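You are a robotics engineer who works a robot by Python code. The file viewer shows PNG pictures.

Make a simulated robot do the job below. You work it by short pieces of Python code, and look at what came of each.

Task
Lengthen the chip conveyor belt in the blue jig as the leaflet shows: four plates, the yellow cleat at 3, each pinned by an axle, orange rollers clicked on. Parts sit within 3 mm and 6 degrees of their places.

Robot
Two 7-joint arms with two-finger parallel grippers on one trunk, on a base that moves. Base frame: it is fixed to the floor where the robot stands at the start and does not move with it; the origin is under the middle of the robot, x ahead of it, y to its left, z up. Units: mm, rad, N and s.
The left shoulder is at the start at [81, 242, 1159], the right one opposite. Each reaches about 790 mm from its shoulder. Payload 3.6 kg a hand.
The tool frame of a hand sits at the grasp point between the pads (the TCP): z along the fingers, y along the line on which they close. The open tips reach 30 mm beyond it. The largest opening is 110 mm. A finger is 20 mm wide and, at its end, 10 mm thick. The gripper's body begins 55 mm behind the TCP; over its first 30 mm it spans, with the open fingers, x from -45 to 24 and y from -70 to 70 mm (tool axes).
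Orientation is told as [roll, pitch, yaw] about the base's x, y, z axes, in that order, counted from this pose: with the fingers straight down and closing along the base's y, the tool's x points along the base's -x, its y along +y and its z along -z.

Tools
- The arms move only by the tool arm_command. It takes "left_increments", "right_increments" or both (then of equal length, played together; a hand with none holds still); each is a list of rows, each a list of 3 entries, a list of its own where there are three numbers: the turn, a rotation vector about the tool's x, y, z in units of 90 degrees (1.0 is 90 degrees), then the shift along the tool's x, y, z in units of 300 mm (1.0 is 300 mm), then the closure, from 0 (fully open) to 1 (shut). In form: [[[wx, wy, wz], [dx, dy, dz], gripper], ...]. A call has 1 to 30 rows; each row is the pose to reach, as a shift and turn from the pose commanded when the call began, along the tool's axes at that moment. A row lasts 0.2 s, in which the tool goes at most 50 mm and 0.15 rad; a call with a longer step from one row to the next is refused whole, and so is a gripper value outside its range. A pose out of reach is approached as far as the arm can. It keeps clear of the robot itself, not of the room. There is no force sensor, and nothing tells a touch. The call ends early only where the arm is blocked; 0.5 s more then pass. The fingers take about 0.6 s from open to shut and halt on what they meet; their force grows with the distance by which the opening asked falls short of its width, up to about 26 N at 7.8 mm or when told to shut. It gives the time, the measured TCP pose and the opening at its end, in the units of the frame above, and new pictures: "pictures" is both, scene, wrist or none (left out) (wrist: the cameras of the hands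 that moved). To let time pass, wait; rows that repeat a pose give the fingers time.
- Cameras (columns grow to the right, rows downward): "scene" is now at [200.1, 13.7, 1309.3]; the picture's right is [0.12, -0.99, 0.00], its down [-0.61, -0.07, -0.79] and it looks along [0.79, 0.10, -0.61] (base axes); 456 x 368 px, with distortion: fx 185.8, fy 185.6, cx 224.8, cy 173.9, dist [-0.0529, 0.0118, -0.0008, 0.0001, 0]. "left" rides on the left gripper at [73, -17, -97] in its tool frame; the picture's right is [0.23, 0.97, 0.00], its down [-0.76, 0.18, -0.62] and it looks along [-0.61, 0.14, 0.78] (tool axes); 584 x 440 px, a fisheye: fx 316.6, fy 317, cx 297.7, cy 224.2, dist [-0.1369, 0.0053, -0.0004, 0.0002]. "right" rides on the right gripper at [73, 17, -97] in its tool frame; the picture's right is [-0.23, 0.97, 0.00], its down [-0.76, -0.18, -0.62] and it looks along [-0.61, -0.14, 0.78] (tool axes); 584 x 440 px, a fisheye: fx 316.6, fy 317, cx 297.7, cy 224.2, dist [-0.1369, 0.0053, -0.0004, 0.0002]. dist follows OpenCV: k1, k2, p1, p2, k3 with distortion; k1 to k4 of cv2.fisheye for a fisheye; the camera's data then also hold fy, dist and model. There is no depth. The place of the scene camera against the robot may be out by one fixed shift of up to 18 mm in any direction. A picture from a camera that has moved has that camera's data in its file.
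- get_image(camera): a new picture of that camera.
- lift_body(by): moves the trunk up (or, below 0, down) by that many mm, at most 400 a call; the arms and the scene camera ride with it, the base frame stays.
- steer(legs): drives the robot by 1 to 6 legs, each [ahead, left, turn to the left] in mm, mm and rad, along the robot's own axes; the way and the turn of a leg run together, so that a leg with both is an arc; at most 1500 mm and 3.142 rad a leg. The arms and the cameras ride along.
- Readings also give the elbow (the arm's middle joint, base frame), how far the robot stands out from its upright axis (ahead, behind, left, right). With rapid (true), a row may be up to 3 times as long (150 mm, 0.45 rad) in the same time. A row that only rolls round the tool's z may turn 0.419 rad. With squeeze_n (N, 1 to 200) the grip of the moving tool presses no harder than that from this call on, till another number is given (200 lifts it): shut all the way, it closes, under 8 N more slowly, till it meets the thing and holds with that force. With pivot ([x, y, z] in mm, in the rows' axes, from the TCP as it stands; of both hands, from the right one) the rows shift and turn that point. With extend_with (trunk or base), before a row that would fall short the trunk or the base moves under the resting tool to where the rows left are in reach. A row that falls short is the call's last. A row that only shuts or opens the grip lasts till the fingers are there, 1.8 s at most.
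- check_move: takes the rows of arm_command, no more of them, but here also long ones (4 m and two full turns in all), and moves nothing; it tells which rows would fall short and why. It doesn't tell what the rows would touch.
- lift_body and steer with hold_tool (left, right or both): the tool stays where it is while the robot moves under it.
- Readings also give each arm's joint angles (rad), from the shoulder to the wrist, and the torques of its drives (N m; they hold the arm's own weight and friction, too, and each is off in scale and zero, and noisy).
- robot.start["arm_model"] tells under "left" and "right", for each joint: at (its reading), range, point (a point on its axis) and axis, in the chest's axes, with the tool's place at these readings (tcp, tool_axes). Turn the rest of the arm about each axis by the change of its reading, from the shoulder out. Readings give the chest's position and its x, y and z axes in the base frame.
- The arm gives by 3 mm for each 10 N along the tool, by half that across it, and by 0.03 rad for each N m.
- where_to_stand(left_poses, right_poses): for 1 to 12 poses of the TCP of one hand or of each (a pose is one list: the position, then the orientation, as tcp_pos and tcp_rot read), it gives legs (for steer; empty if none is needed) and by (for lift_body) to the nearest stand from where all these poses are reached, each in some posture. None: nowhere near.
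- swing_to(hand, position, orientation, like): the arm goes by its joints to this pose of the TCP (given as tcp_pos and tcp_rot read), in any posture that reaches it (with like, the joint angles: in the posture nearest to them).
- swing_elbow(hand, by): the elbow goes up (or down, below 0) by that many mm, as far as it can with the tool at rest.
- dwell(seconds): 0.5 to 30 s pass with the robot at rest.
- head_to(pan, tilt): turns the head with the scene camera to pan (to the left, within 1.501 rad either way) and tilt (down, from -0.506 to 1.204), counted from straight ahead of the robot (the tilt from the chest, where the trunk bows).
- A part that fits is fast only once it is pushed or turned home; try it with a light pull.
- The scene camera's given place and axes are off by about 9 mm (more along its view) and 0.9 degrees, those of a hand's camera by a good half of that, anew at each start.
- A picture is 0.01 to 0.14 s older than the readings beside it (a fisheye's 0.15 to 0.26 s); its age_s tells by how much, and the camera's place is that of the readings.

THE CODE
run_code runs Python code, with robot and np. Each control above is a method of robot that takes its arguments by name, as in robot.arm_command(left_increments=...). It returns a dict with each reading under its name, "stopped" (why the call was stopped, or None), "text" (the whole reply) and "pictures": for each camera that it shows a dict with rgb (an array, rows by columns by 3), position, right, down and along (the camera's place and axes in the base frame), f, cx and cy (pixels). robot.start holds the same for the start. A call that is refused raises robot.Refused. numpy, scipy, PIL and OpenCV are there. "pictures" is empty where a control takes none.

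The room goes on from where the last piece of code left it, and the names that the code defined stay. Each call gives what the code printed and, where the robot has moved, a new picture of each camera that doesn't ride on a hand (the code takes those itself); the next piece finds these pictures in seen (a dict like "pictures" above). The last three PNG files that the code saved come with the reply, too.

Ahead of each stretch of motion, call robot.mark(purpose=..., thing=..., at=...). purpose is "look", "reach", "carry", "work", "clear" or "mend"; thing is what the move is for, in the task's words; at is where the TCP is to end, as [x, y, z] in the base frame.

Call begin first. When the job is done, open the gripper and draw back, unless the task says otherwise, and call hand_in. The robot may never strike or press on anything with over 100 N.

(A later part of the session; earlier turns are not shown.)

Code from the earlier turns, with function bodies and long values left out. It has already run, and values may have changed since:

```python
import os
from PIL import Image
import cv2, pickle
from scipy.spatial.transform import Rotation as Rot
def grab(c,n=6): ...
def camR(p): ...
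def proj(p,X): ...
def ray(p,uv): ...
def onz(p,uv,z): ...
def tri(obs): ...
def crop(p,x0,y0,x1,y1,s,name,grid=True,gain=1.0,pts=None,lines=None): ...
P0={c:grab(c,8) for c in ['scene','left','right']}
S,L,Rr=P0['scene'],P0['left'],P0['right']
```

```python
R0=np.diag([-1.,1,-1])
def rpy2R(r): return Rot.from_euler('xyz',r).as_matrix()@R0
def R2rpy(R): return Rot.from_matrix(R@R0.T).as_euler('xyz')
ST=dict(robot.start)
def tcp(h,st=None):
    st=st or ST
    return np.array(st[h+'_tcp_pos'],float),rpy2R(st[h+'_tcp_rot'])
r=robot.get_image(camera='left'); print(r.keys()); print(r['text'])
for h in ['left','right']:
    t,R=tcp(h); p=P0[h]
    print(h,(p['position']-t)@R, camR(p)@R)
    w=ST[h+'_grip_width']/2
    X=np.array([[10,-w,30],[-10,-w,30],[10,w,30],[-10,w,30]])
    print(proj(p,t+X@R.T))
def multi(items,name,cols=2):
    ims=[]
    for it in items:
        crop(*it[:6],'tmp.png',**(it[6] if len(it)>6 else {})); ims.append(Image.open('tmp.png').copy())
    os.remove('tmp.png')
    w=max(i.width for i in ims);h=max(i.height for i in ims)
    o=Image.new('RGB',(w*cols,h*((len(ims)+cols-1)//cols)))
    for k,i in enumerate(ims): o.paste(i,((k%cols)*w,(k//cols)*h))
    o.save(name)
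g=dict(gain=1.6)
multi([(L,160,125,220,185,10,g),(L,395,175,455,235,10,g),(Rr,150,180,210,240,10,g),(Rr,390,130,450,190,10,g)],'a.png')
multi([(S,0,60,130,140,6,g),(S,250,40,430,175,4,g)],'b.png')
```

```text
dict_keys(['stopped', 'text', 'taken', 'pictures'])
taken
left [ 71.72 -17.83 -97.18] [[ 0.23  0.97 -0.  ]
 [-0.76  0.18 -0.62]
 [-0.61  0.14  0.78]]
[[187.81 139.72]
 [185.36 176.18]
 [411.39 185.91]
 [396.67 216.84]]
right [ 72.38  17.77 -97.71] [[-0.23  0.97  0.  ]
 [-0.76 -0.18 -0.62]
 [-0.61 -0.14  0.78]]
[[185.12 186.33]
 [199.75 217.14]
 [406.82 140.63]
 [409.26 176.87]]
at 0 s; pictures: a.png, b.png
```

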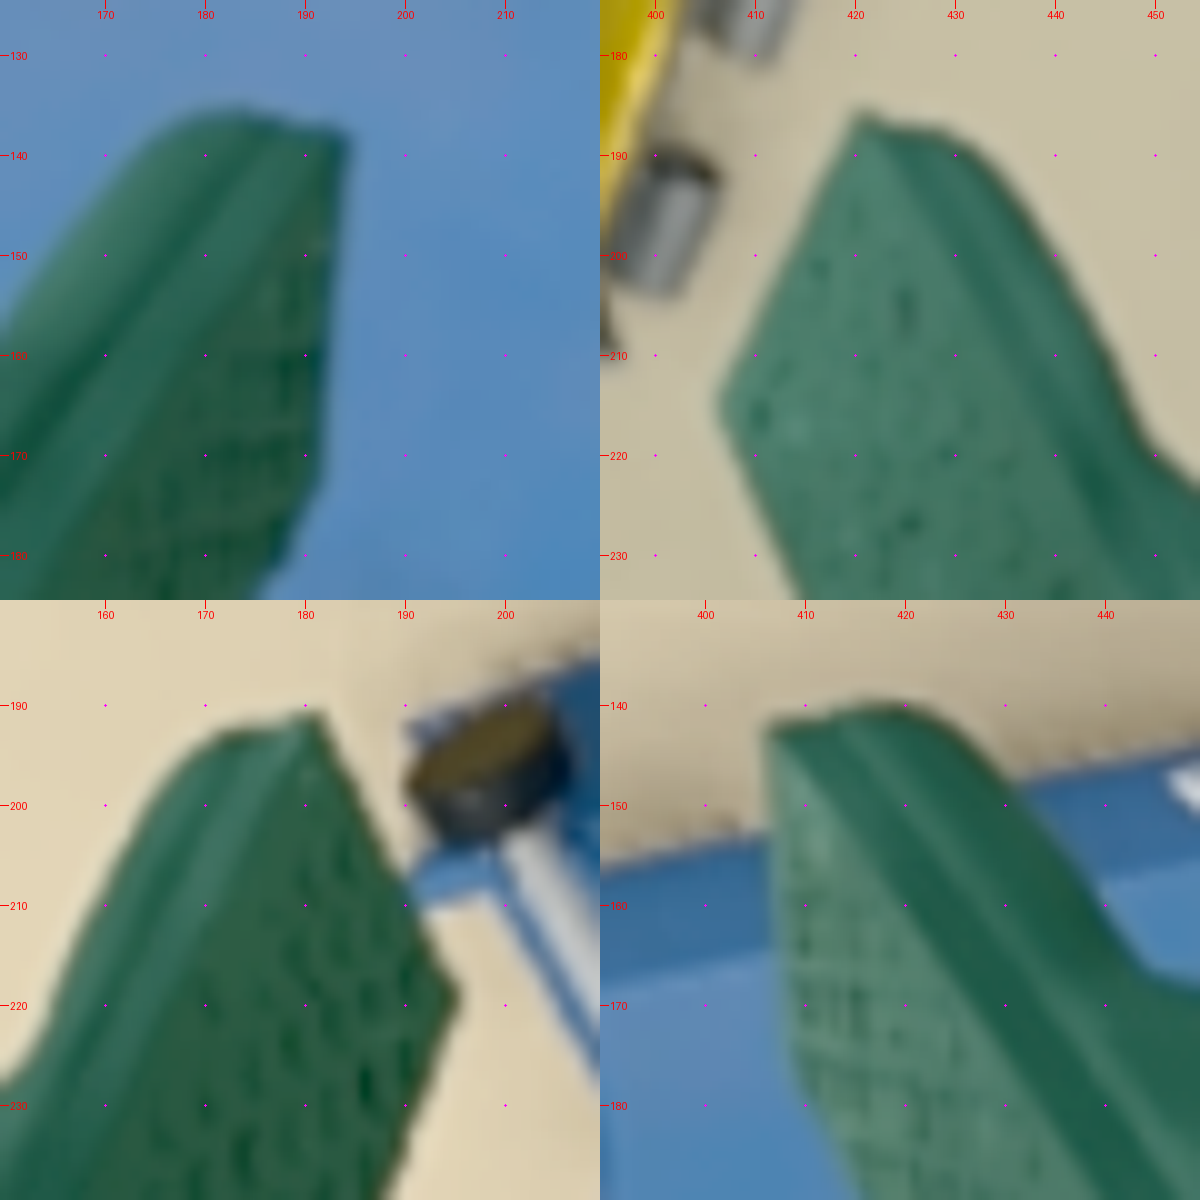

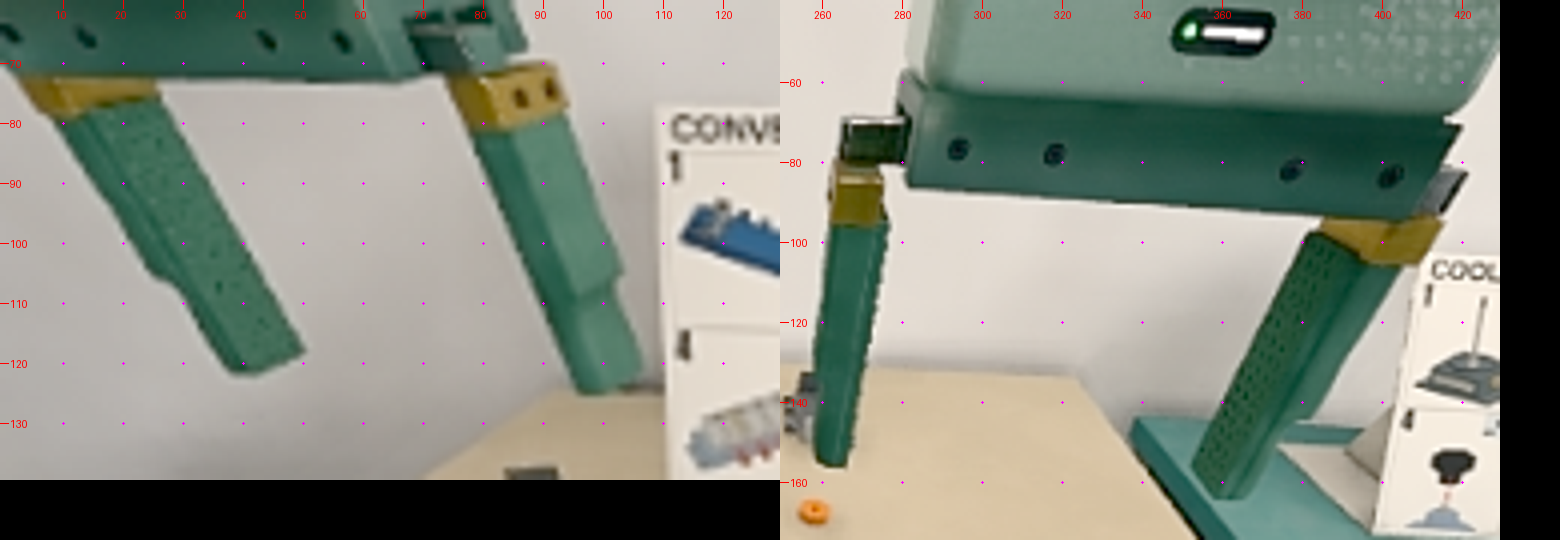

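```python
from scipy.optimize import least_squares
def darkc(p,u,v,r,frac=0.5,ch=None):
    a=p['rgb'].astype(float); a=a.mean(2) if ch is None else a[...,ch]
    for it in range(3):
        x0,y0=int(round(u))-r,int(round(v))-r
        x0=max(x0,0)
        w=a[y0:y0+2*r+1,x0:x0+2*r+1]; yy,xx=np.mgrid[y0:y0+w.shape[0],x0:x0+w.shape[1]]
        m=np.hypot(xx-u,yy-v)<=r
        ring=m&(np.hypot(xx-u,yy-v)>r-1.5)
        bg=np.median(w[ring]); mn=w[m].min()
        wt=np.clip((bg-w)/(bg-mn+1e-6)-(frac-0.25),0,0.5)*m
        u,v=(wt*xx).sum()/wt.sum(),(wt*yy).sum()/wt.sum()
    return (round(u,2),round(v,2))
VIEWS={}
def addview(name,cam,p,st=None):
    st=st or ST
    VIEWS[name]=dict(cam=cam,p=p,left=tcp('left',st),right=tcp('right',st),wl=st['left_grip_width'],wr=st['right_grip_width'])
addview('S0','scene',S);addview('L0','left',L);addview('R0','right',Rr)
scr={'L0':[darkc(L,123,278,13,ch=1),darkc(L,222.3,302.5,16,ch=1),darkc(L,450.7,323.7,11,ch=1),darkc(L,499.7,321.3,9,ch=1)],
     'R0':[darkc(Rr,110.3,332.3,9,ch=1),darkc(Rr,163.7,334.7,11,ch=1),darkc(Rr,390.7,310.5,16,ch=1),darkc(Rr,481.5,285.3,13,ch=1)],
     'Sr':[darkc(S,402,83.5,5,ch=1),darkc(S,377,81.8,5,ch=1),darkc(S,318.3,78,5,ch=1),darkc(S,294,76.7,5,ch=1)],
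     'Sl':[darkc(S,56.7,66.5,4,ch=1),darkc(S,43.8,66.3,4,ch=1),darkc(S,13.8,65.7,4,ch=1)]}
print(scr)
OBS={
'rolA':{'S0':darkc(S,160.3,224.5,3,ch=0),'L0':darkc(L,224.4,62.6,5,ch=0),'R0':darkc(Rr,478.3,98.2,3,ch=0)},
'rolB':{'S0':(174.3,155.2),'L0':darkc(L,242,253.3,3,ch=0)},
'rolC':{'S0':(210.8,160.9),'R0':darkc(Rr,437,248.5,3,ch=0)},
'rolD':{'S0':(258.1,166.7),'L0':(89.4,209),'R0':darkc(Rr,350.6,264.2,3,ch=0)},
'clampbolt':{'S0':darkc(S,133.1,173.3,3,ch=2),'L0':darkc(L,295.8,180.5,5,ch=2),'R0':darkc(Rr,538,175.3,3,ch=2)},
'boltRF':{'S0':darkc(S,236.5,202.3,3,ch=2),'R0':darkc(Rr,377,172.3,4,ch=2)},
'boltRB':{'S0':(237,187),'R0':darkc(Rr,382.7,206,4,ch=2)},
'jigRB':{'S0':(233.4,174.3),'L0':(108,182),'R0':(396.5,227.7)},
'flRF':{'S0':(240.3,207.1),'R0':(368.3,164.5)},
'flRB':{'S0':(240.3,185),'R0':(377,212.6)},
'n1':{'S0':(151.4,199.3),'L0':(252.6,119.8),'R0':(504,139.5)},
'n2':{'S0':(171.3,200.5),'L0':(208.4,115.7),'R0':(479.7,143.7)},
'n3':{'S0':(192.4,201.8),'L0':(168.5,114),'R0':(450.8,148.7)},
'n4':{'S0':(213.3,203),'L0':(133.7,113.7)},
'tip1':{'S0':(270.3,179.5),'L0':(67.4,173.8),'R0':(324.6,239)},
'tip2':{'S0':(286.6,180),'L0':(52.6,172),'R0':(293.2,246)},
'tip3':{'S0':(304.2,180.8),'L0':(39.7,171.2),'R0':(261.6,253.4)},
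'tip4':{'S0':(320.8,182),'L0':(29.5,171.2),'R0':(233.4,259.2)},
'rackLF':{'S0':(264.6,219.2),'L0':(79,99),'R0':(319,154.2)},
'head1':{'S0':(276.6,213.8),'R0':(300.6,164.2)},
'head2':{'S0':(297,214.8),'R0':(264,174.3)},
'head3':{'S0':(318.2,215.9),'R0':(228.4,184.6)},
'head4':{'S0':(338.4,216.9),'R0':(197.6,194.3)},
}
# tool-fixed observations: (view,hand,kind,args,uv)
TOBS=[]
for i,k in enumerate([(-1,2),(-1,1),(1,1),(1,2)]):
    TOBS+= [('L0','left','s',k,scr['L0'][i]),('R0','right','s',k,scr['R0'][i]),('S0','right','s',k,scr['Sr'][i])]
    if i<3: TOBS.append(('S0','left','s',k,scr['Sl'][i]))
TOBS+=[('L0','left','f',(1,-1),(194.6,137.6)),('L0','left','f',(-1,-1),(191.8,172.8)),('L0','left','f',(1,1),(420.6,185.2)),('L0','left','f',(-1,1),(406,215)),
 ('R0','right','f',(1,-1),(181.6,190.3)),('R0','right','f',(-1,-1),(195.7,219.2)),('R0','right','f',(1,1),(405.8,141.3)),('R0','right','f',(-1,1),(408.8,177.5)),
 ('S0','left','f',(-1,1),(50.3,118.2)),('S0','right','f',(-1,-1),(352,156.5))]
CAL={c:np.zeros(6) for c in ['scene','left','right']}
def cal(p,cam,x=None):
    x=CAL[cam] if x is None else x
    q=dict(p); Rc=camR(p); U,_,Vt=np.linalg.svd(Rc); Rc=U@Vt
    q['position']=p['position']+x[:3]@Rc
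    Rn=Rot.from_rotvec(x[3:]*1e-3).as_matrix().T@Rc
    q['right'],q['down'],q['along']=Rn
    return q
PTS={}; GP=np.array([15.,22,48,-48,10,30])
def bundle(verbose=True,viewsig=(0.3,1.0)):
    global GP
    names=[n for n in OBS if len(OBS[n])>=2]; vn=list(VIEWS)
    X0=[PTS[n] if n in PTS else tri([(cal(VIEWS[v]['p'],VIEWS[v]['cam']),uv) for v,uv in OBS[n].items()])[0] for n in names]
    x0=np.r_[CAL['scene'],CAL['left'],CAL['right'],GP,np.ravel(X0),np.zeros(6*len(vn))]
    nP=len(names)
    def res(x,show=False):
        C={'scene':x[:6],'left':x[6:12],'right':x[12:18]}; g=x[18:24]; X=x[24:24+3*nP].reshape(-1,3); dv=x[24+3*nP:].reshape(-1,6)
        out=[C['scene'][:3]/12,C['scene'][3:]/14,C['left'][:3]/3.5,C['left'][3:]/7,C['right'][:3]/3.5,C['right'][3:]/7,[(g[4]-10)/0.3,(g[5]-30)/0.3],(dv[:,:3]/viewsig[0]).ravel(),(dv[:,3:]/viewsig[1]).ravel()]
        for j,v in enumerate(vn):
            V=VIEWS[v]; q=cal(V['p'],V['cam'],C[V['cam']]+dv[j])
            idx=[i for i,n in enumerate(names) if v in OBS[n]]
            if idx:
                e=proj(q,X[idx])-np.array([OBS[names[i]][v] for i in idx]); out.append(e.ravel()/0.5)
                if show: print(v,'rms',np.sqrt((e**2).mean()).round(2),[(names[i],ee.round(1).tolist()) for i,ee in zip(idx,e) if abs(ee).max()>1.0])
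            T=[o for o in TOBS if o[0]==v]
            if T:
                XX=[]
                for _,h,k,a,uv in T:
                    t,R=V[h]
                    if h==V['cam']:
                        Rm,pm=MOUNT[h]; R=camR(V['p']).T@Rm; t=V['p']['position']-R@pm
                    w=V['wl' if h=='left' else 'wr']
                    if w>109: w=110
                    loc=[g[0],a[0]*g[a[1]],g[3]] if k=='s' else [a[0]*g[4],a[1]*w/2,g[5]]
                    XX.append(t+R@np.array(loc))
                q2=cal(V['p'],V['cam'],C[V['cam']])
                e=proj(q2,XX)-np.array([o[4] for o in T]); out.append(e.ravel()/0.7)
                if show: print(v,'tool',e.round(1).tolist())
        return np.concatenate([np.ravel(o) for o in out])
    s=least_squares(res,x0,loss='soft_l1',f_scale=2)
    x=s.x; CAL['scene'],CAL['left'],CAL['right']=x[:6],x[6:12],x[12:18]; GP=x[18:24]
    cov=np.linalg.inv(s.jac.T@s.jac); sd=np.sqrt(np.diag(cov))
    for i,n in enumerate(names): PTS[n]=x[24+3*i:27+3*i]
    for j,v in enumerate(vn): VIEWS[v]['dv']=x[24+3*nP+6*j:30+3*nP+6*j]
    if verbose:
        res(x,True); print(CAL,GP); print('sd',sd[:24])
        for i,n in enumerate(names): print(n,PTS[n],sd[24+3*i:27+3*i])
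MOUNT={}
for h,sg in (('left',1),('right',-1)):
    al=np.array([-0.6057,0.1415*sg,0.7832]); al/=np.linalg.norm(al); ri=np.cross(al,[0,0,1.]); ri/=np.linalg.norm(ri); dn=np.cross(al,ri)
    MOUNT[h]=(np.array([ri,dn,al]),np.array([72.6,-17.1*sg,-97.2]))
    print(MOUNT[h][0].round(4).tolist(), (camR(P0[h])@tcp(h)[1]).round(4).tolist())
bundle()
```

```text
{'L0': [(np.float64(123.75), np.float64(277.72)), (np.float64(222.39), np.float64(302.51)), (np.float64(450.72), np.float64(323.66)), (np.float64(499.51), np.float64(321.15))], 'R0': [(np.float64(111.17), np.float64(332.37)), (np.float64(164.19), np.float64(335.15)), (np.float64(390.83), np.float64(310.71)), (np.float64(481.44), np.float64(285.07))], 'Sr': [(np.float64(402.12), np.float64(83.73)), (np.float64(377.25), np.float64(82.08)), (np.float64(318.06), np.float64(78.08)), (np.float64(294.08), np.float64(76.84))], 'Sl': [(np.float64(56.48), np.float64(66.48)), (np.float64(43.99), np.float64(66.19)), (np.float64(13.78), np.float64(65.79))]}
[[0.2275, 0.9738, -0.0], [-0.7626, 0.1781, -0.6219], [-0.6056, 0.1415, 0.7831]] [[0.2277, 0.9737, -0.0007], [-0.7623, 0.1778, -0.6223], [-0.6059, 0.1423, 0.7828]]
[[-0.2275, 0.9738, 0.0], [-0.7626, -0.1781, -0.6219], [-0.6056, -0.1415, 0.7831]] [[-0.2274, 0.9739, 0.0002], [-0.7623, -0.1778, -0.6221], [-0.6059, -0.1417, 0.7829]]
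S0 rms 0.15 []
S0 tool [[-0.7, 0.1], [-0.3, 0.1], [-0.2, 0.1], [-0.4, 0.2], [0.3, 0.2], [-0.2, 0.1], [0.5, 0.0], [-0.1, -0.3], [-0.0, -1.4]]
L0 rms 0.13 []
L0 tool [[-0.5, 0.2], [0.1, -0.1], [-0.1, -0.1], [-0.2, 0.0], [0.7, -0.6], [0.4, 0.3], [-0.2, 0.1], [-0.1, 0.3]]
R0 rms 0.11 []
R0 tool [[-0.2, 0.0], [0.1, -0.1], [0.4, -0.2], [0.0, 0.3], [-0.4, -0.3], [0.1, 0.3], [-0.2, 0.5], [-0.7, -0.6]]
{'scene': array([ -5.08,  17.02,  13.24, -15.92,   4.68, -13.6 ]), 'left': array([-5.93,  1.41,  3.03,  1.71,  4.07, -0.02]), 'right': array([ 1.32, -1.59,  1.33, -6.07,  4.15,  8.67])} [ 22.32  25.04  45.63 -62.41   9.61  29.96]
sd [1.1  1.28 0.64 4.69 2.7  1.97 0.35 0.68 0.46 4.68 2.69 1.7  0.3  0.68 0.45 4.44 2.22 1.55 0.57 0.21 0.35 0.49 0.14 0.3 ]
rolA [483.54 227.83 860.16] [1.74 0.88 2.26]
rolB [822.52 304.62 862.09] [5.49 1.63 5.17]
rolC [799.52 144.28 863.86] [10.45  3.85  9.16]
rolD [794.1  -43.13 859.93] [3.89 1.44 3.78]
clampbolt [614.86 358.85 922.05] [2.18 1.33 2.72]
boltRF [600.42  26.64 855.46] [4.82 1.34 6.92]
boltRB [668.17  30.23 858.43] [6.53 1.54 7.77]
jigRB [693.29  45.97 891.99] [2.67 1.01 2.84]
flRF [583.39  13.84 854.55] [4.52 1.21 6.86]
flRB [680.95  19.03 856.88] [6.96 1.46 8.06]
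n1 [560.59 284.83 871.37] [1.95 1.04 2.55]
n2 [563.82 221.15 872.86] [1.93 0.92 2.42]
n3 [567.77 157.64 872.61] [1.96 0.87 2.38]
n4 [571.29  94.3  873.53] [2.27 1.27 3.03]
tip1 [698.8  -80.79 879.44] [3.18 1.41 3.41]
tip2 [ 699.99 -136.69  880.96] [3.46 1.8  3.71]
tip3 [ 703.51 -196.11  881.42] [3.88 2.39 4.14]
tip4 [ 708.66 -253.95  879.26] [4.23 3.09 4.51]
rackLF [551.72 -59.94 849.17] [2.32 1.13 3.18]
head1 [543.9  -87.68 885.98] [3.72 1.33 6.1 ]
head2 [ 546.71 -143.36  887.03] [3.92 2.09 6.38]
head3 [ 548.87 -200.75  888.57] [4.14 3.07 6.68]
head4 [ 551.55 -255.81  889.32] [4.38 4.14 6.99]
at 0 s; pictures: none, as the robot has not moved
```

```python
def cv_(v):
    V=VIEWS[v]; return cal(V['p'],V['cam'],CAL[V['cam']]+V.get('dv',0))
def ortho(q,z,x0,x1,y0,y1,s,name=None,gain=1.2,step=20,lines=None):
    from PIL import ImageDraw
    xs=np.arange(x1,x0,-1/s); ys=np.arange(y1,y0,-1/s)
    XX,YY=np.meshgrid(xs,ys,indexing='ij')
    W=np.c_[XX.ravel(),YY.ravel(),np.full(XX.size,z)]
    uv=proj(q,W).reshape(*XX.shape,2).astype(np.float32)
    a=cv2.remap(q['rgb'],uv[...,0],uv[...,1],cv2.INTER_CUBIC)
    a=np.clip(255*(a/255.)**(1/gain),0,255).astype(np.uint8)
    im=Image.fromarray(a); d=ImageDraw.Draw(im)
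    for x in range(int(np.ceil(x0/step))*step,int(x1),step):
        d.text((2,(x1-x)*s-5),str(x),fill='red')
        for y in range(int(np.ceil(y0/step))*step,int(y1),step):
            X,Y=(y1-y)*s,(x1-x)*s; d.point([(X,Y),(X+1,Y),(X-1,Y),(X,Y+1),(X,Y-1)],fill='magenta')
    for y in range(int(np.ceil(y0/step))*step,int(y1),step): d.text(((y1-y)*s-8,2),str(y),fill='red')
    if lines is not None:
        for Ln in lines: d.line([((y1-p[1])*s,(x1-p[0])*s) for p in Ln],fill='lime')
    if name: im.save(name)
    return im
ortho(cv_('S0'),855,350,1150,-450,850,1.1,'a.png',step=50)
ortho(cv_('L0'),898,540,720,260,440,6,'b.png',step=10)
ortho(cv_('L0'),858,520,900,320,620,3.4,'c.png',step=20)
```

```text
at 0 s; pictures: a.png, b.png, c.png
```

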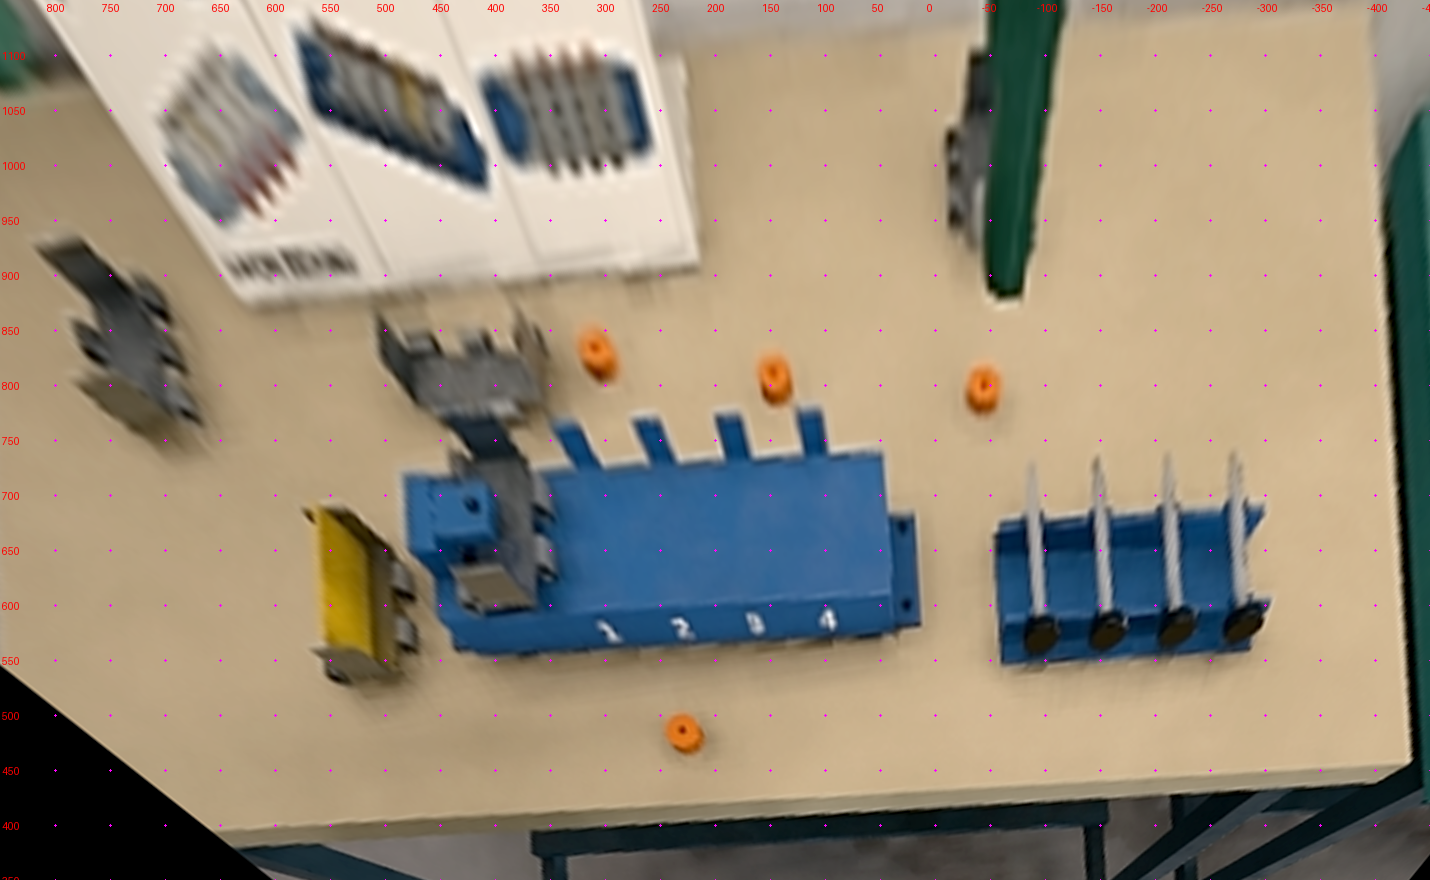

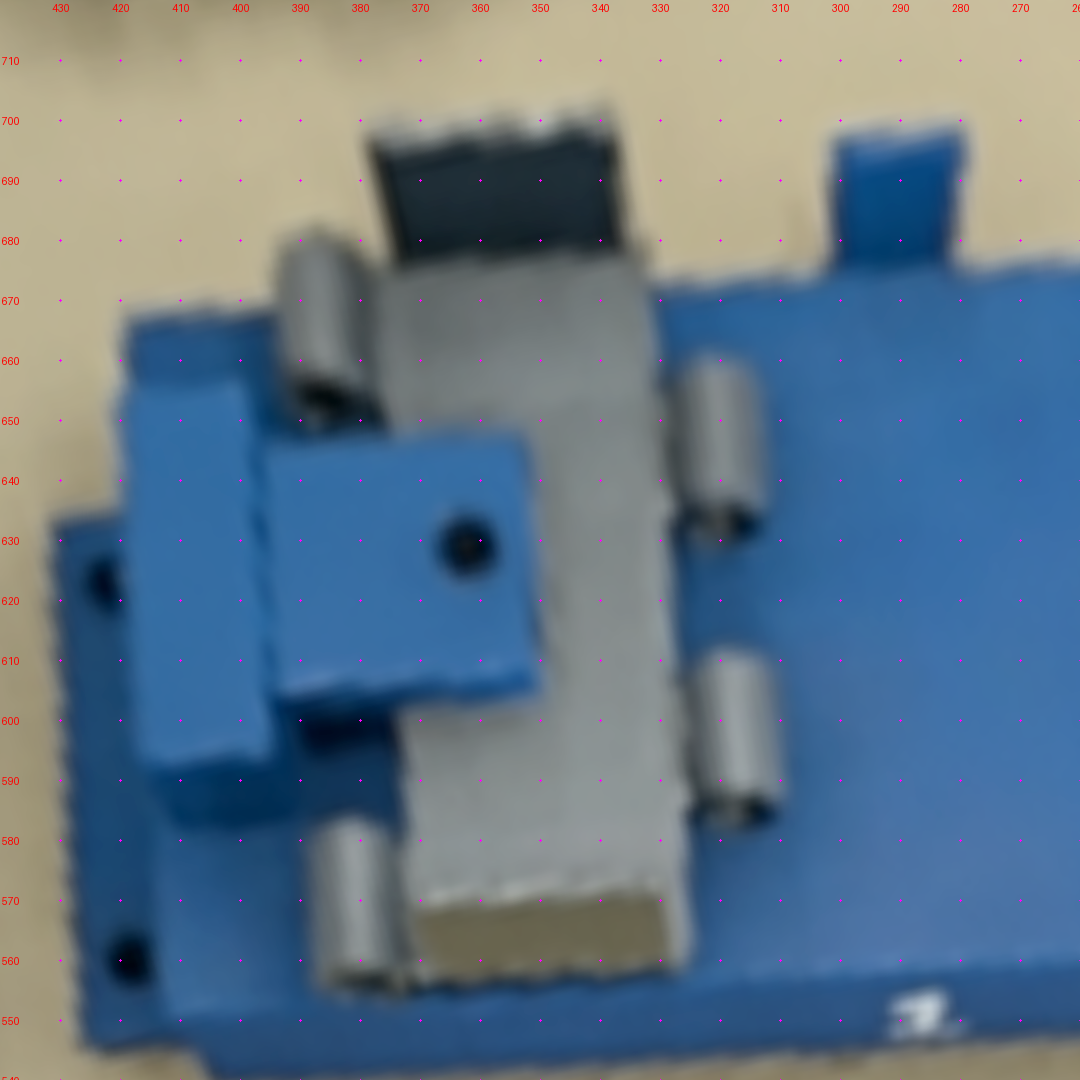

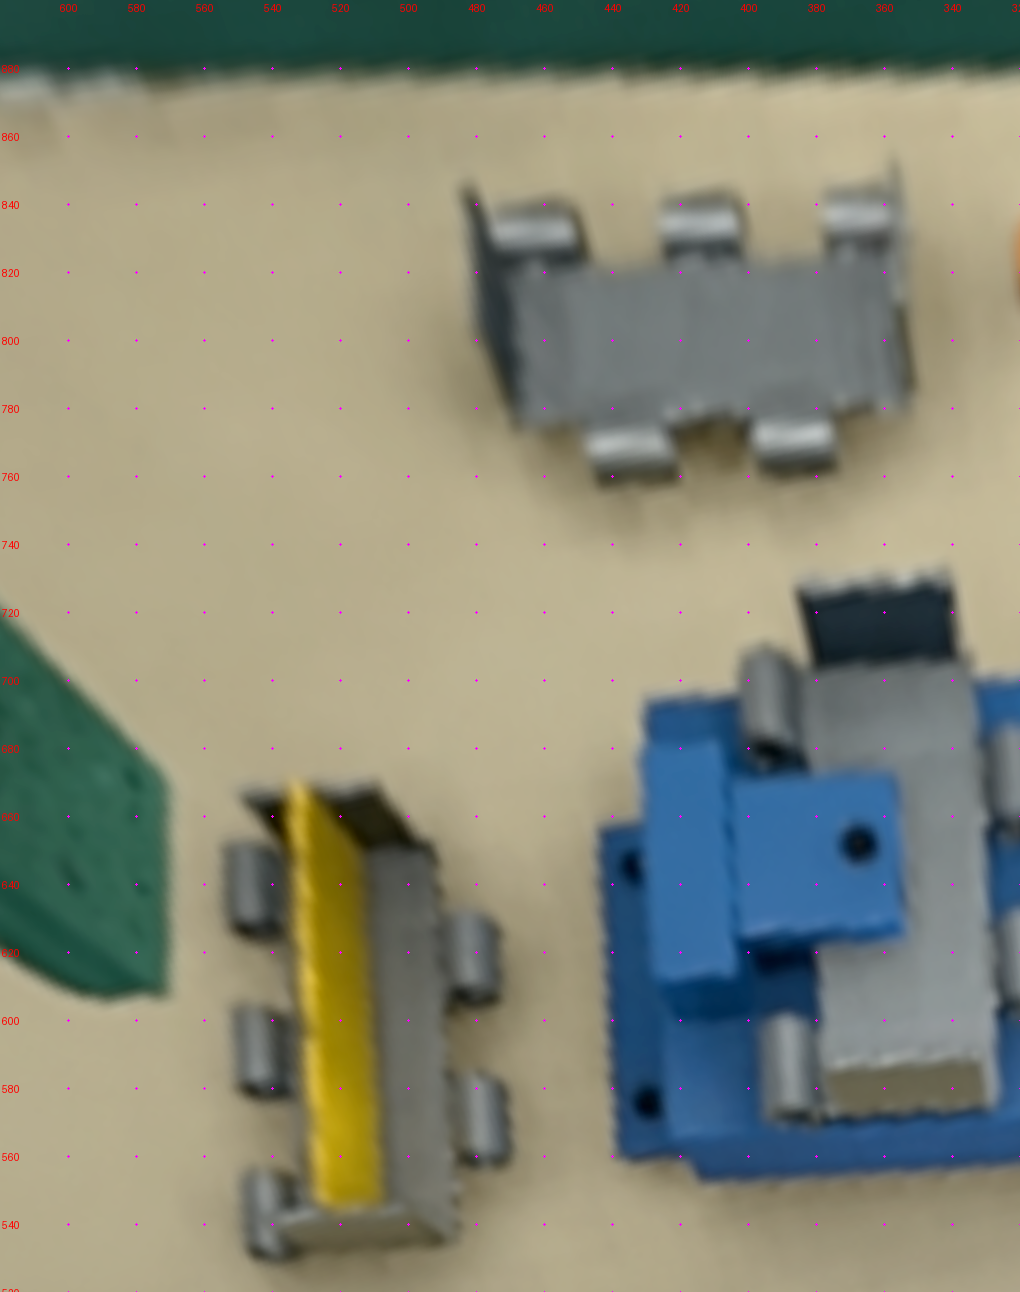

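```python
def q(l=None,r=None):
    kw={}
    if l: kw['left_poses']=l
    if r: kw['right_poses']=r
    try:
        o=robot.where_to_stand(**kw); print(o['text'])
    except Exception as e: print('ERR',e)
pa=[802,472,890,0,0,0.05]; pb=[880,745,890,0,0,-1.3]; pb2=[880,745,890,0,0,1.83]; pc=[930,-50,890,0,0,1.57]; pc2=[930,-50,890,0,0,-1.57]
pl1=[561,286,930,0,0,1.626]; pl2=[565,222,930,0,0,1.626]
for n,x in [('pa',dict(l=[pa,pl1])),('pb',dict(l=[pb])),('pb2',dict(l=[pb2])),('pc',dict(r=[pc])),('pc2',dict(r=[pc2])),('pcL',dict(l=[pc])),('pab',dict(l=[pa,pb,pl1,pl2])),
   ('rol',dict(l=[[710,318,912,0,0.785,0.055]])),('rol-',dict(l=[[710,318,912,0,-0.785,0.055]])),('far',dict(l=[[1050,300,890,0,0,0]]))]:
    print(n); q(**x)
import inspect
print([m for m in dir(robot) if not m.startswith('_')])
```

```text
pa
legs: [[150.0, 150.0, 0.0], [0.0, 0.0, -0.262]]
by: -100.0
pb
legs: [[225.0, 450.0, 0.0], [0.0, 0.0, -0.524]]
by: 0.0
pb2
legs: [[225.0, 450.0, 0.0], [0.0, 0.0, -0.524]]
by: 0.0
pc
legs: [[300.0, 0.0, 0.0], [0.0, 0.0, 0.524]]
by: 0.0
pc2
legs: [[300.0, 0.0, 0.0], [0.0, 0.0, 0.524]]
by: 0.0
pcL
legs: [[300.0, -75.0, 0.0], [0.0, 0.0, -0.524]]
by: 0.0
pab
legs: [[300.0, 375.0, 0.0], [0.0, 0.0, -0.524]]
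by: 100.0
rol
legs: [[300.0, 0.0, 0.0]]
by: 0.0
rol-
legs: []
by: -100.0
far
legs: [[300.0, 225.0, 0.0], [0.0, 0.0, -1.047]]
by: 0.0
['Refused', 'start']
at 0 s; pictures: scene
```

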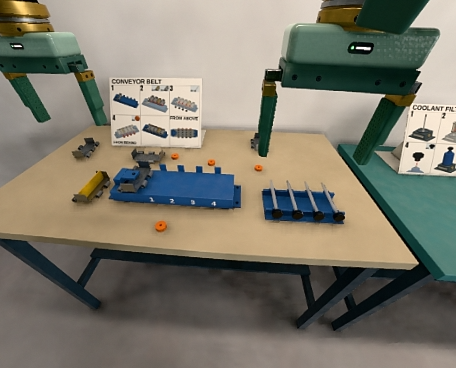

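```python
AM=robot.start['arm_model']
def _rot(a,t):
    K=np.array([[0,-a[2],a[1]],[a[2],0,-a[0]],[-a[1],a[0],0]]); return np.eye(3)+np.sin(t)*K+(1-np.cos(t))*K@K
ARM={h:dict(at=np.array(AM[h]['at']),rng=np.array(AM[h]['range']),pt=np.array(AM[h]['point']),ax=np.array(AM[h]['axis'])/np.linalg.norm(AM[h]['axis'],axis=1)[:,None],tcp=np.array(AM[h]['tcp']),R=np.array(AM[h]['tool_axes']).T) for h in AM}
def fk(h,q):
    A=ARM[h]; R=np.eye(3); t=np.zeros(3); axs=[];pts=[]
    for i in range(7):
        axs.append(R@A['ax'][i]); pts.append(R@A['pt'][i]+t)
        Ri=_rot(A['ax'][i],q[i]-A['at'][i]); t=t+R@(A['pt'][i]-Ri@A['pt'][i]); R=R@Ri
    return R@A['tcp']+t,R@A['R'],np.array(axs),np.array(pts)
def chest_of(bx,by,hd,dz=0,pitch=0.172,cx=60.3):
    Rz=Rot.from_euler('z',hd).as_matrix()
    return np.array([bx,by,0])+Rz@np.array([cx,0,1163.2+dz]),Rz@Rot.from_euler('y',pitch).as_matrix()
def chest_now(st=None):
    st=st or ST; return np.array(st['chest position']),np.array(st['chest axes']).T
def ik(h,p,R,ch,q0,it=60,center=0.02):
    c,Rc=ch; p=Rc.T@(np.array(p)-c); R=Rc.T@R; q=np.array(q0,float); rg=ARM[h]['rng']; mid=rg.mean(1); half=(rg[:,1]-rg[:,0])/2
    for k in range(it):
        t,Rt,ax,pt=fk(h,q); e=np.r_[(p-t)/300,Rot.from_matrix(R@Rt.T).as_rotvec()]
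        J=np.r_[np.cross(ax,t-pt).T/300,ax.T]
        Ji=J.T@np.linalg.inv(J@J.T+1e-3*np.eye(6))
        u=(q-mid)/half; g=-u**5*(center*10 if k<it-10 else 0)
        dq=Ji@e+(np.eye(7)-Ji@J)@g
        n=np.abs(dq).max()
        if n>0.3: dq*=0.3/n
        q=np.clip(q+dq,rg[:,0]+0.02,rg[:,1]-0.02)
        if n<1e-4: break
    t,Rt,ax,pt=fk(h,q); err=np.linalg.norm(p-t)+300*np.linalg.norm(Rot.from_matrix(R@Rt.T).as_rotvec())
    return q,err,c+Rc@pt[3],np.minimum(q-rg[:,0],rg[:,1]-q).min()
print(fk('left',ST['left_joint angles'])[0], chest_now()[0]+chest_now()[1]@fk('left',ST['left_joint angles'])[0])
for h in ARM:
    A=ARM[h]; print(h,[np.linalg.norm(A['pt'][3]-A['pt'][1]),np.linalg.norm(A['pt'][5]-A['pt'][3]),np.linalg.norm(A['tcp']-A['pt'][5])])
def sols(h,pose,ch,n=16,seed=0):
    rs=np.random.RandomState(seed); out=[]
    for i in range(n):
        q0=np.array(ARM[h]['at']); q0[4:]=rs.uniform(-2.6,2.6,3)
        q,e,el,m=ik(h,pose[:3],rpy2R(pose[3:]),ch,q0)
        if e<1.5 and not any(np.abs(q[4:]-o[0][4:]).max()<0.8 for o in out): out.append((q,el,m))
    return out
ch=chest_of(250,330,-0.15)
for n,p in [('pa',pa),('pa-',[802,354,890,0,0,0.05]),('pb',pb),('pb2',pb2),('pl1',pl1),('pl1-',[561,286,930,0,0,-1.515]),('py',[592,511,895,0,0,0.05]),('py3',[628,160,935,0,0,0.05])]:
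    print(n)
    for s in sols('left',p,ch): print('   ',s[0],s[1].round(),round(s[2],2))
```

```text
[404.4  333.51  94.68] [ 476.63  333.62 1187.18]
left [np.float64(313.31974083992856), np.float64(289.4723648295291), np.float64(189.93604186672943)]
right [np.float64(313.4109921492863), np.float64(289.51120876401313), np.float64(189.98318346632686)]
pa
    [ 1.56  0.74 -1.57  1.64  1.97 -1.76  1.65] [ 636.  707. 1116.] 0.88
    [ 1.81  0.71 -1.93  1.64 -1.97  1.49 -2.46] [ 644.  698. 1168.] 0.54
pa-
    [ 1.6   0.41 -1.62  1.45  1.99 -1.75  1.79] [ 671.  609. 1117.] 0.81
    [ 1.8   0.37 -1.92  1.44 -1.91  1.49 -2.33] [ 675.  599. 1167.] 0.65
pb
    [ 1.67  0.97 -1.75  1.   -1.96  1.61  1.54] [ 598.  766. 1140.] 0.82
    [1.07 0.37 0.37 1.   2.05 2.54 0.44] [ 621.  641. 1002.] 0.33
    [ 1.39  0.95 -1.21  1.    1.95 -1.84 -0.55] [ 592.  764. 1100.] 0.92
pb2
    [ 1.66  0.97 -1.74  1.   -1.96  1.62 -1.62] [ 598.  766. 1140.] 0.83
    [ 1.53  0.97 -1.49  1.    2.05 -1.72  2.53] [ 594.  767. 1121.] 0.47
    [ 1.03  0.58 -0.02  1.    2.6   2.46 -2.41] [ 604.  692. 1010.] 0.27
    [ 1.37  0.06  1.17  1.   -0.32 -2.09  1.75] [ 661.  557. 1059.] 0.46
pl1
    [ 1.96  0.16 -1.89  2.15 -1.96  1.44  0.17] [ 672.  535. 1219.] 0.36
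    [ 1.75  0.21 -1.72  2.15  2.03 -1.74 -2.03] [ 678.  548. 1158.] 0.36
pl1-
    [ 1.82  0.2  -1.78  2.15  2.02 -1.64  1.07] [ 677.  545. 1179.] 0.36
    [ 1.51  0.23 -1.52  2.15 -2.47  2.08  2.98] [ 670.  553. 1091.] 0.02
    [ 2.12  0.1  -2.02  2.15 -1.78  1.22 -2.91] [ 658.  518. 1264.] 0.09
py
py3
    [ 1.79 -0.12 -1.73  1.51  2.14 -1.69  2.34] [ 657.  445. 1169.] 0.28
    [ 1.88 -0.14 -1.82  1.51 -1.87  1.56 -1.79] [ 653.  440. 1195.] 0.26
at 0 s; pictures: none, as the robot has not moved
```

```python
for x in (1080,1150,1250):
    print(x); q(l=[[x,200,890,0,0,0]])
print('all'); q(l=[pa,pb,pl1,pl2,[592,511,895,0,0,0.05],[628,160,935,0,0,0.05]])
def dist_ok(h,pose,ch):
    c,Rc=ch; sh=c+Rc@ARM[h]['pt'][1]; R=rpy2R(pose[3:]); w=np.array(pose[:3])-190*R[:,2]
    return np.linalg.norm(w-sh)
grp=[pa,pb,pl1,pl2,[592,511,895,0,0,0.05],[592,511,980,0,0,0.05],[628,160,935,0,0,0.05],[561,286,1000,0,0,0]]
res=[]
for bx in (200,225,250):
  for by in range(200,520,30):
    for hd in np.arange(-0.6,0.31,0.1):
      for dz in (0,50,100,150,200):
        ch=chest_of(bx,by,hd,dz); d=[dist_ok('left',p,ch) for p in grp]
        res.append((min(590-max(d),min(d)-255),bx,by,round(hd,2),dz,np.round(d)))
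res.sort(key=lambda r:-r[0])
for r in res[:15]: print(r)
```

```text
1080
legs: [[300.0, 150.0, 0.0], [0.0, 0.0, -1.047]]
by: 0.0
1150
legs: None
by: None
1250
legs: None
by: None
all
legs: [[300.0, 300.0, 0.0], [0.0, 0.0, -0.262]]
by: 100.0
(np.float64(27.30460822874096), 225, 440, np.float64(-0.5), 200, array([502., 562., 433., 485., 345., 282., 556., 399.]))
(np.float64(25.38845074128534), 200, 440, np.float64(-0.3), 0, array([494., 548., 422., 480., 290., 280., 564., 421.]))
(np.float64(24.14991798509095), 250, 410, np.float64(-0.2), 150, array([510., 566., 435., 489., 334., 284., 565., 410.]))
(np.float64(22.415731721235943), 250, 440, np.float64(-0.4), 200, array([502., 553., 445., 497., 348., 285., 568., 411.]))
(np.float64(22.340528403755684), 200, 470, np.float64(-0.6), 200, array([512., 567., 445., 496., 353., 292., 568., 411.]))
(np.float64(21.216310096221207), 225, 470, np.float64(-0.6), 200, array([492., 546., 436., 489., 340., 276., 558., 402.]))
(np.float64(21.13485649178699), 200, 440, np.float64(-0.3), 50, array([504., 557., 429., 486., 307., 283., 569., 420.]))
(np.float64(20.819497452617043), 225, 410, np.float64(-0.1), 0, array([510., 567., 428., 484., 304., 295., 569., 427.]))
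(np.float64(20.641839592705196), 250, 410, np.float64(-0.1), 50, array([498., 552., 422., 479., 300., 276., 562., 413.]))
(np.float64(20.03631181904177), 250, 380, np.float64(-0.0), 0, array([502., 570., 410., 466., 295., 285., 551., 409.]))
(np.float64(19.87140001573232), 250, 440, np.float64(-0.3), 150, array([498., 544., 440., 495., 327., 276., 570., 415.]))
(np.float64(19.461987733141996), 225, 410, np.float64(-0.2), 100, array([511., 571., 428., 483., 321., 284., 563., 410.]))
(np.float64(18.90070659475225), 225, 440, np.float64(-0.3), 100, array([498., 548., 431., 488., 312., 274., 567., 414.]))
(np.float64(18.705949215858425), 250, 410, np.float64(-0.4), 200, array([493., 560., 422., 473., 338., 274., 543., 386.]))
(np.float64(18.530636759941444), 250, 470, np.float64(-0.5), 200, array([492., 535., 449., 502., 343., 280., 571., 416.]))
at 0 s; pictures: scene
```

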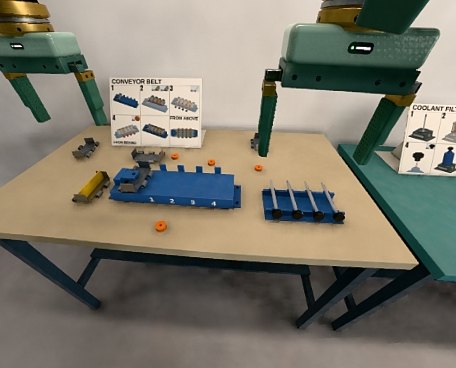

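```python
s0,l0,r0=cv_('S0'),cv_('L0'),cv_('R0')
print('leaf BL',tri([(s0,(111.5,145.7)),(r0,(560,228.5))]), onz(s0,[(111.5,145.7),(200.7,147.7)],850))
print('leaf TL',tri([(s0,(109.3,77.5)),(r0,(572,320))]))
g=dict(gain=1.5)
multi([(S,112,155,162,200,14,g),(Rr,510,135,560,210,9,g),(L,258,125,333,225,7,g),(S,66,132,116,165,14,g)],'a.png')
multi([(S,66,165,116,208,14,g),(S,125,143,175,168,14,g),(L,360,128,430,215,8,g),(Rr,500,200,550,245,14,g)],'b.png')
```

```text
leaf BL (array([873.53, 630.94, 855.2 ]), [array([-0.3, -0.5]), array([-0.4, -0.6])]) [[877.17 633.74 850.  ]
 [918.09 214.48 850.  ]]
leaf TL (array([1029.63,  644.15, 1114.38]), [array([-0.1, -0.3]), array([-0.1, -0.2])])
at 0 s; pictures: a.png, b.png
```

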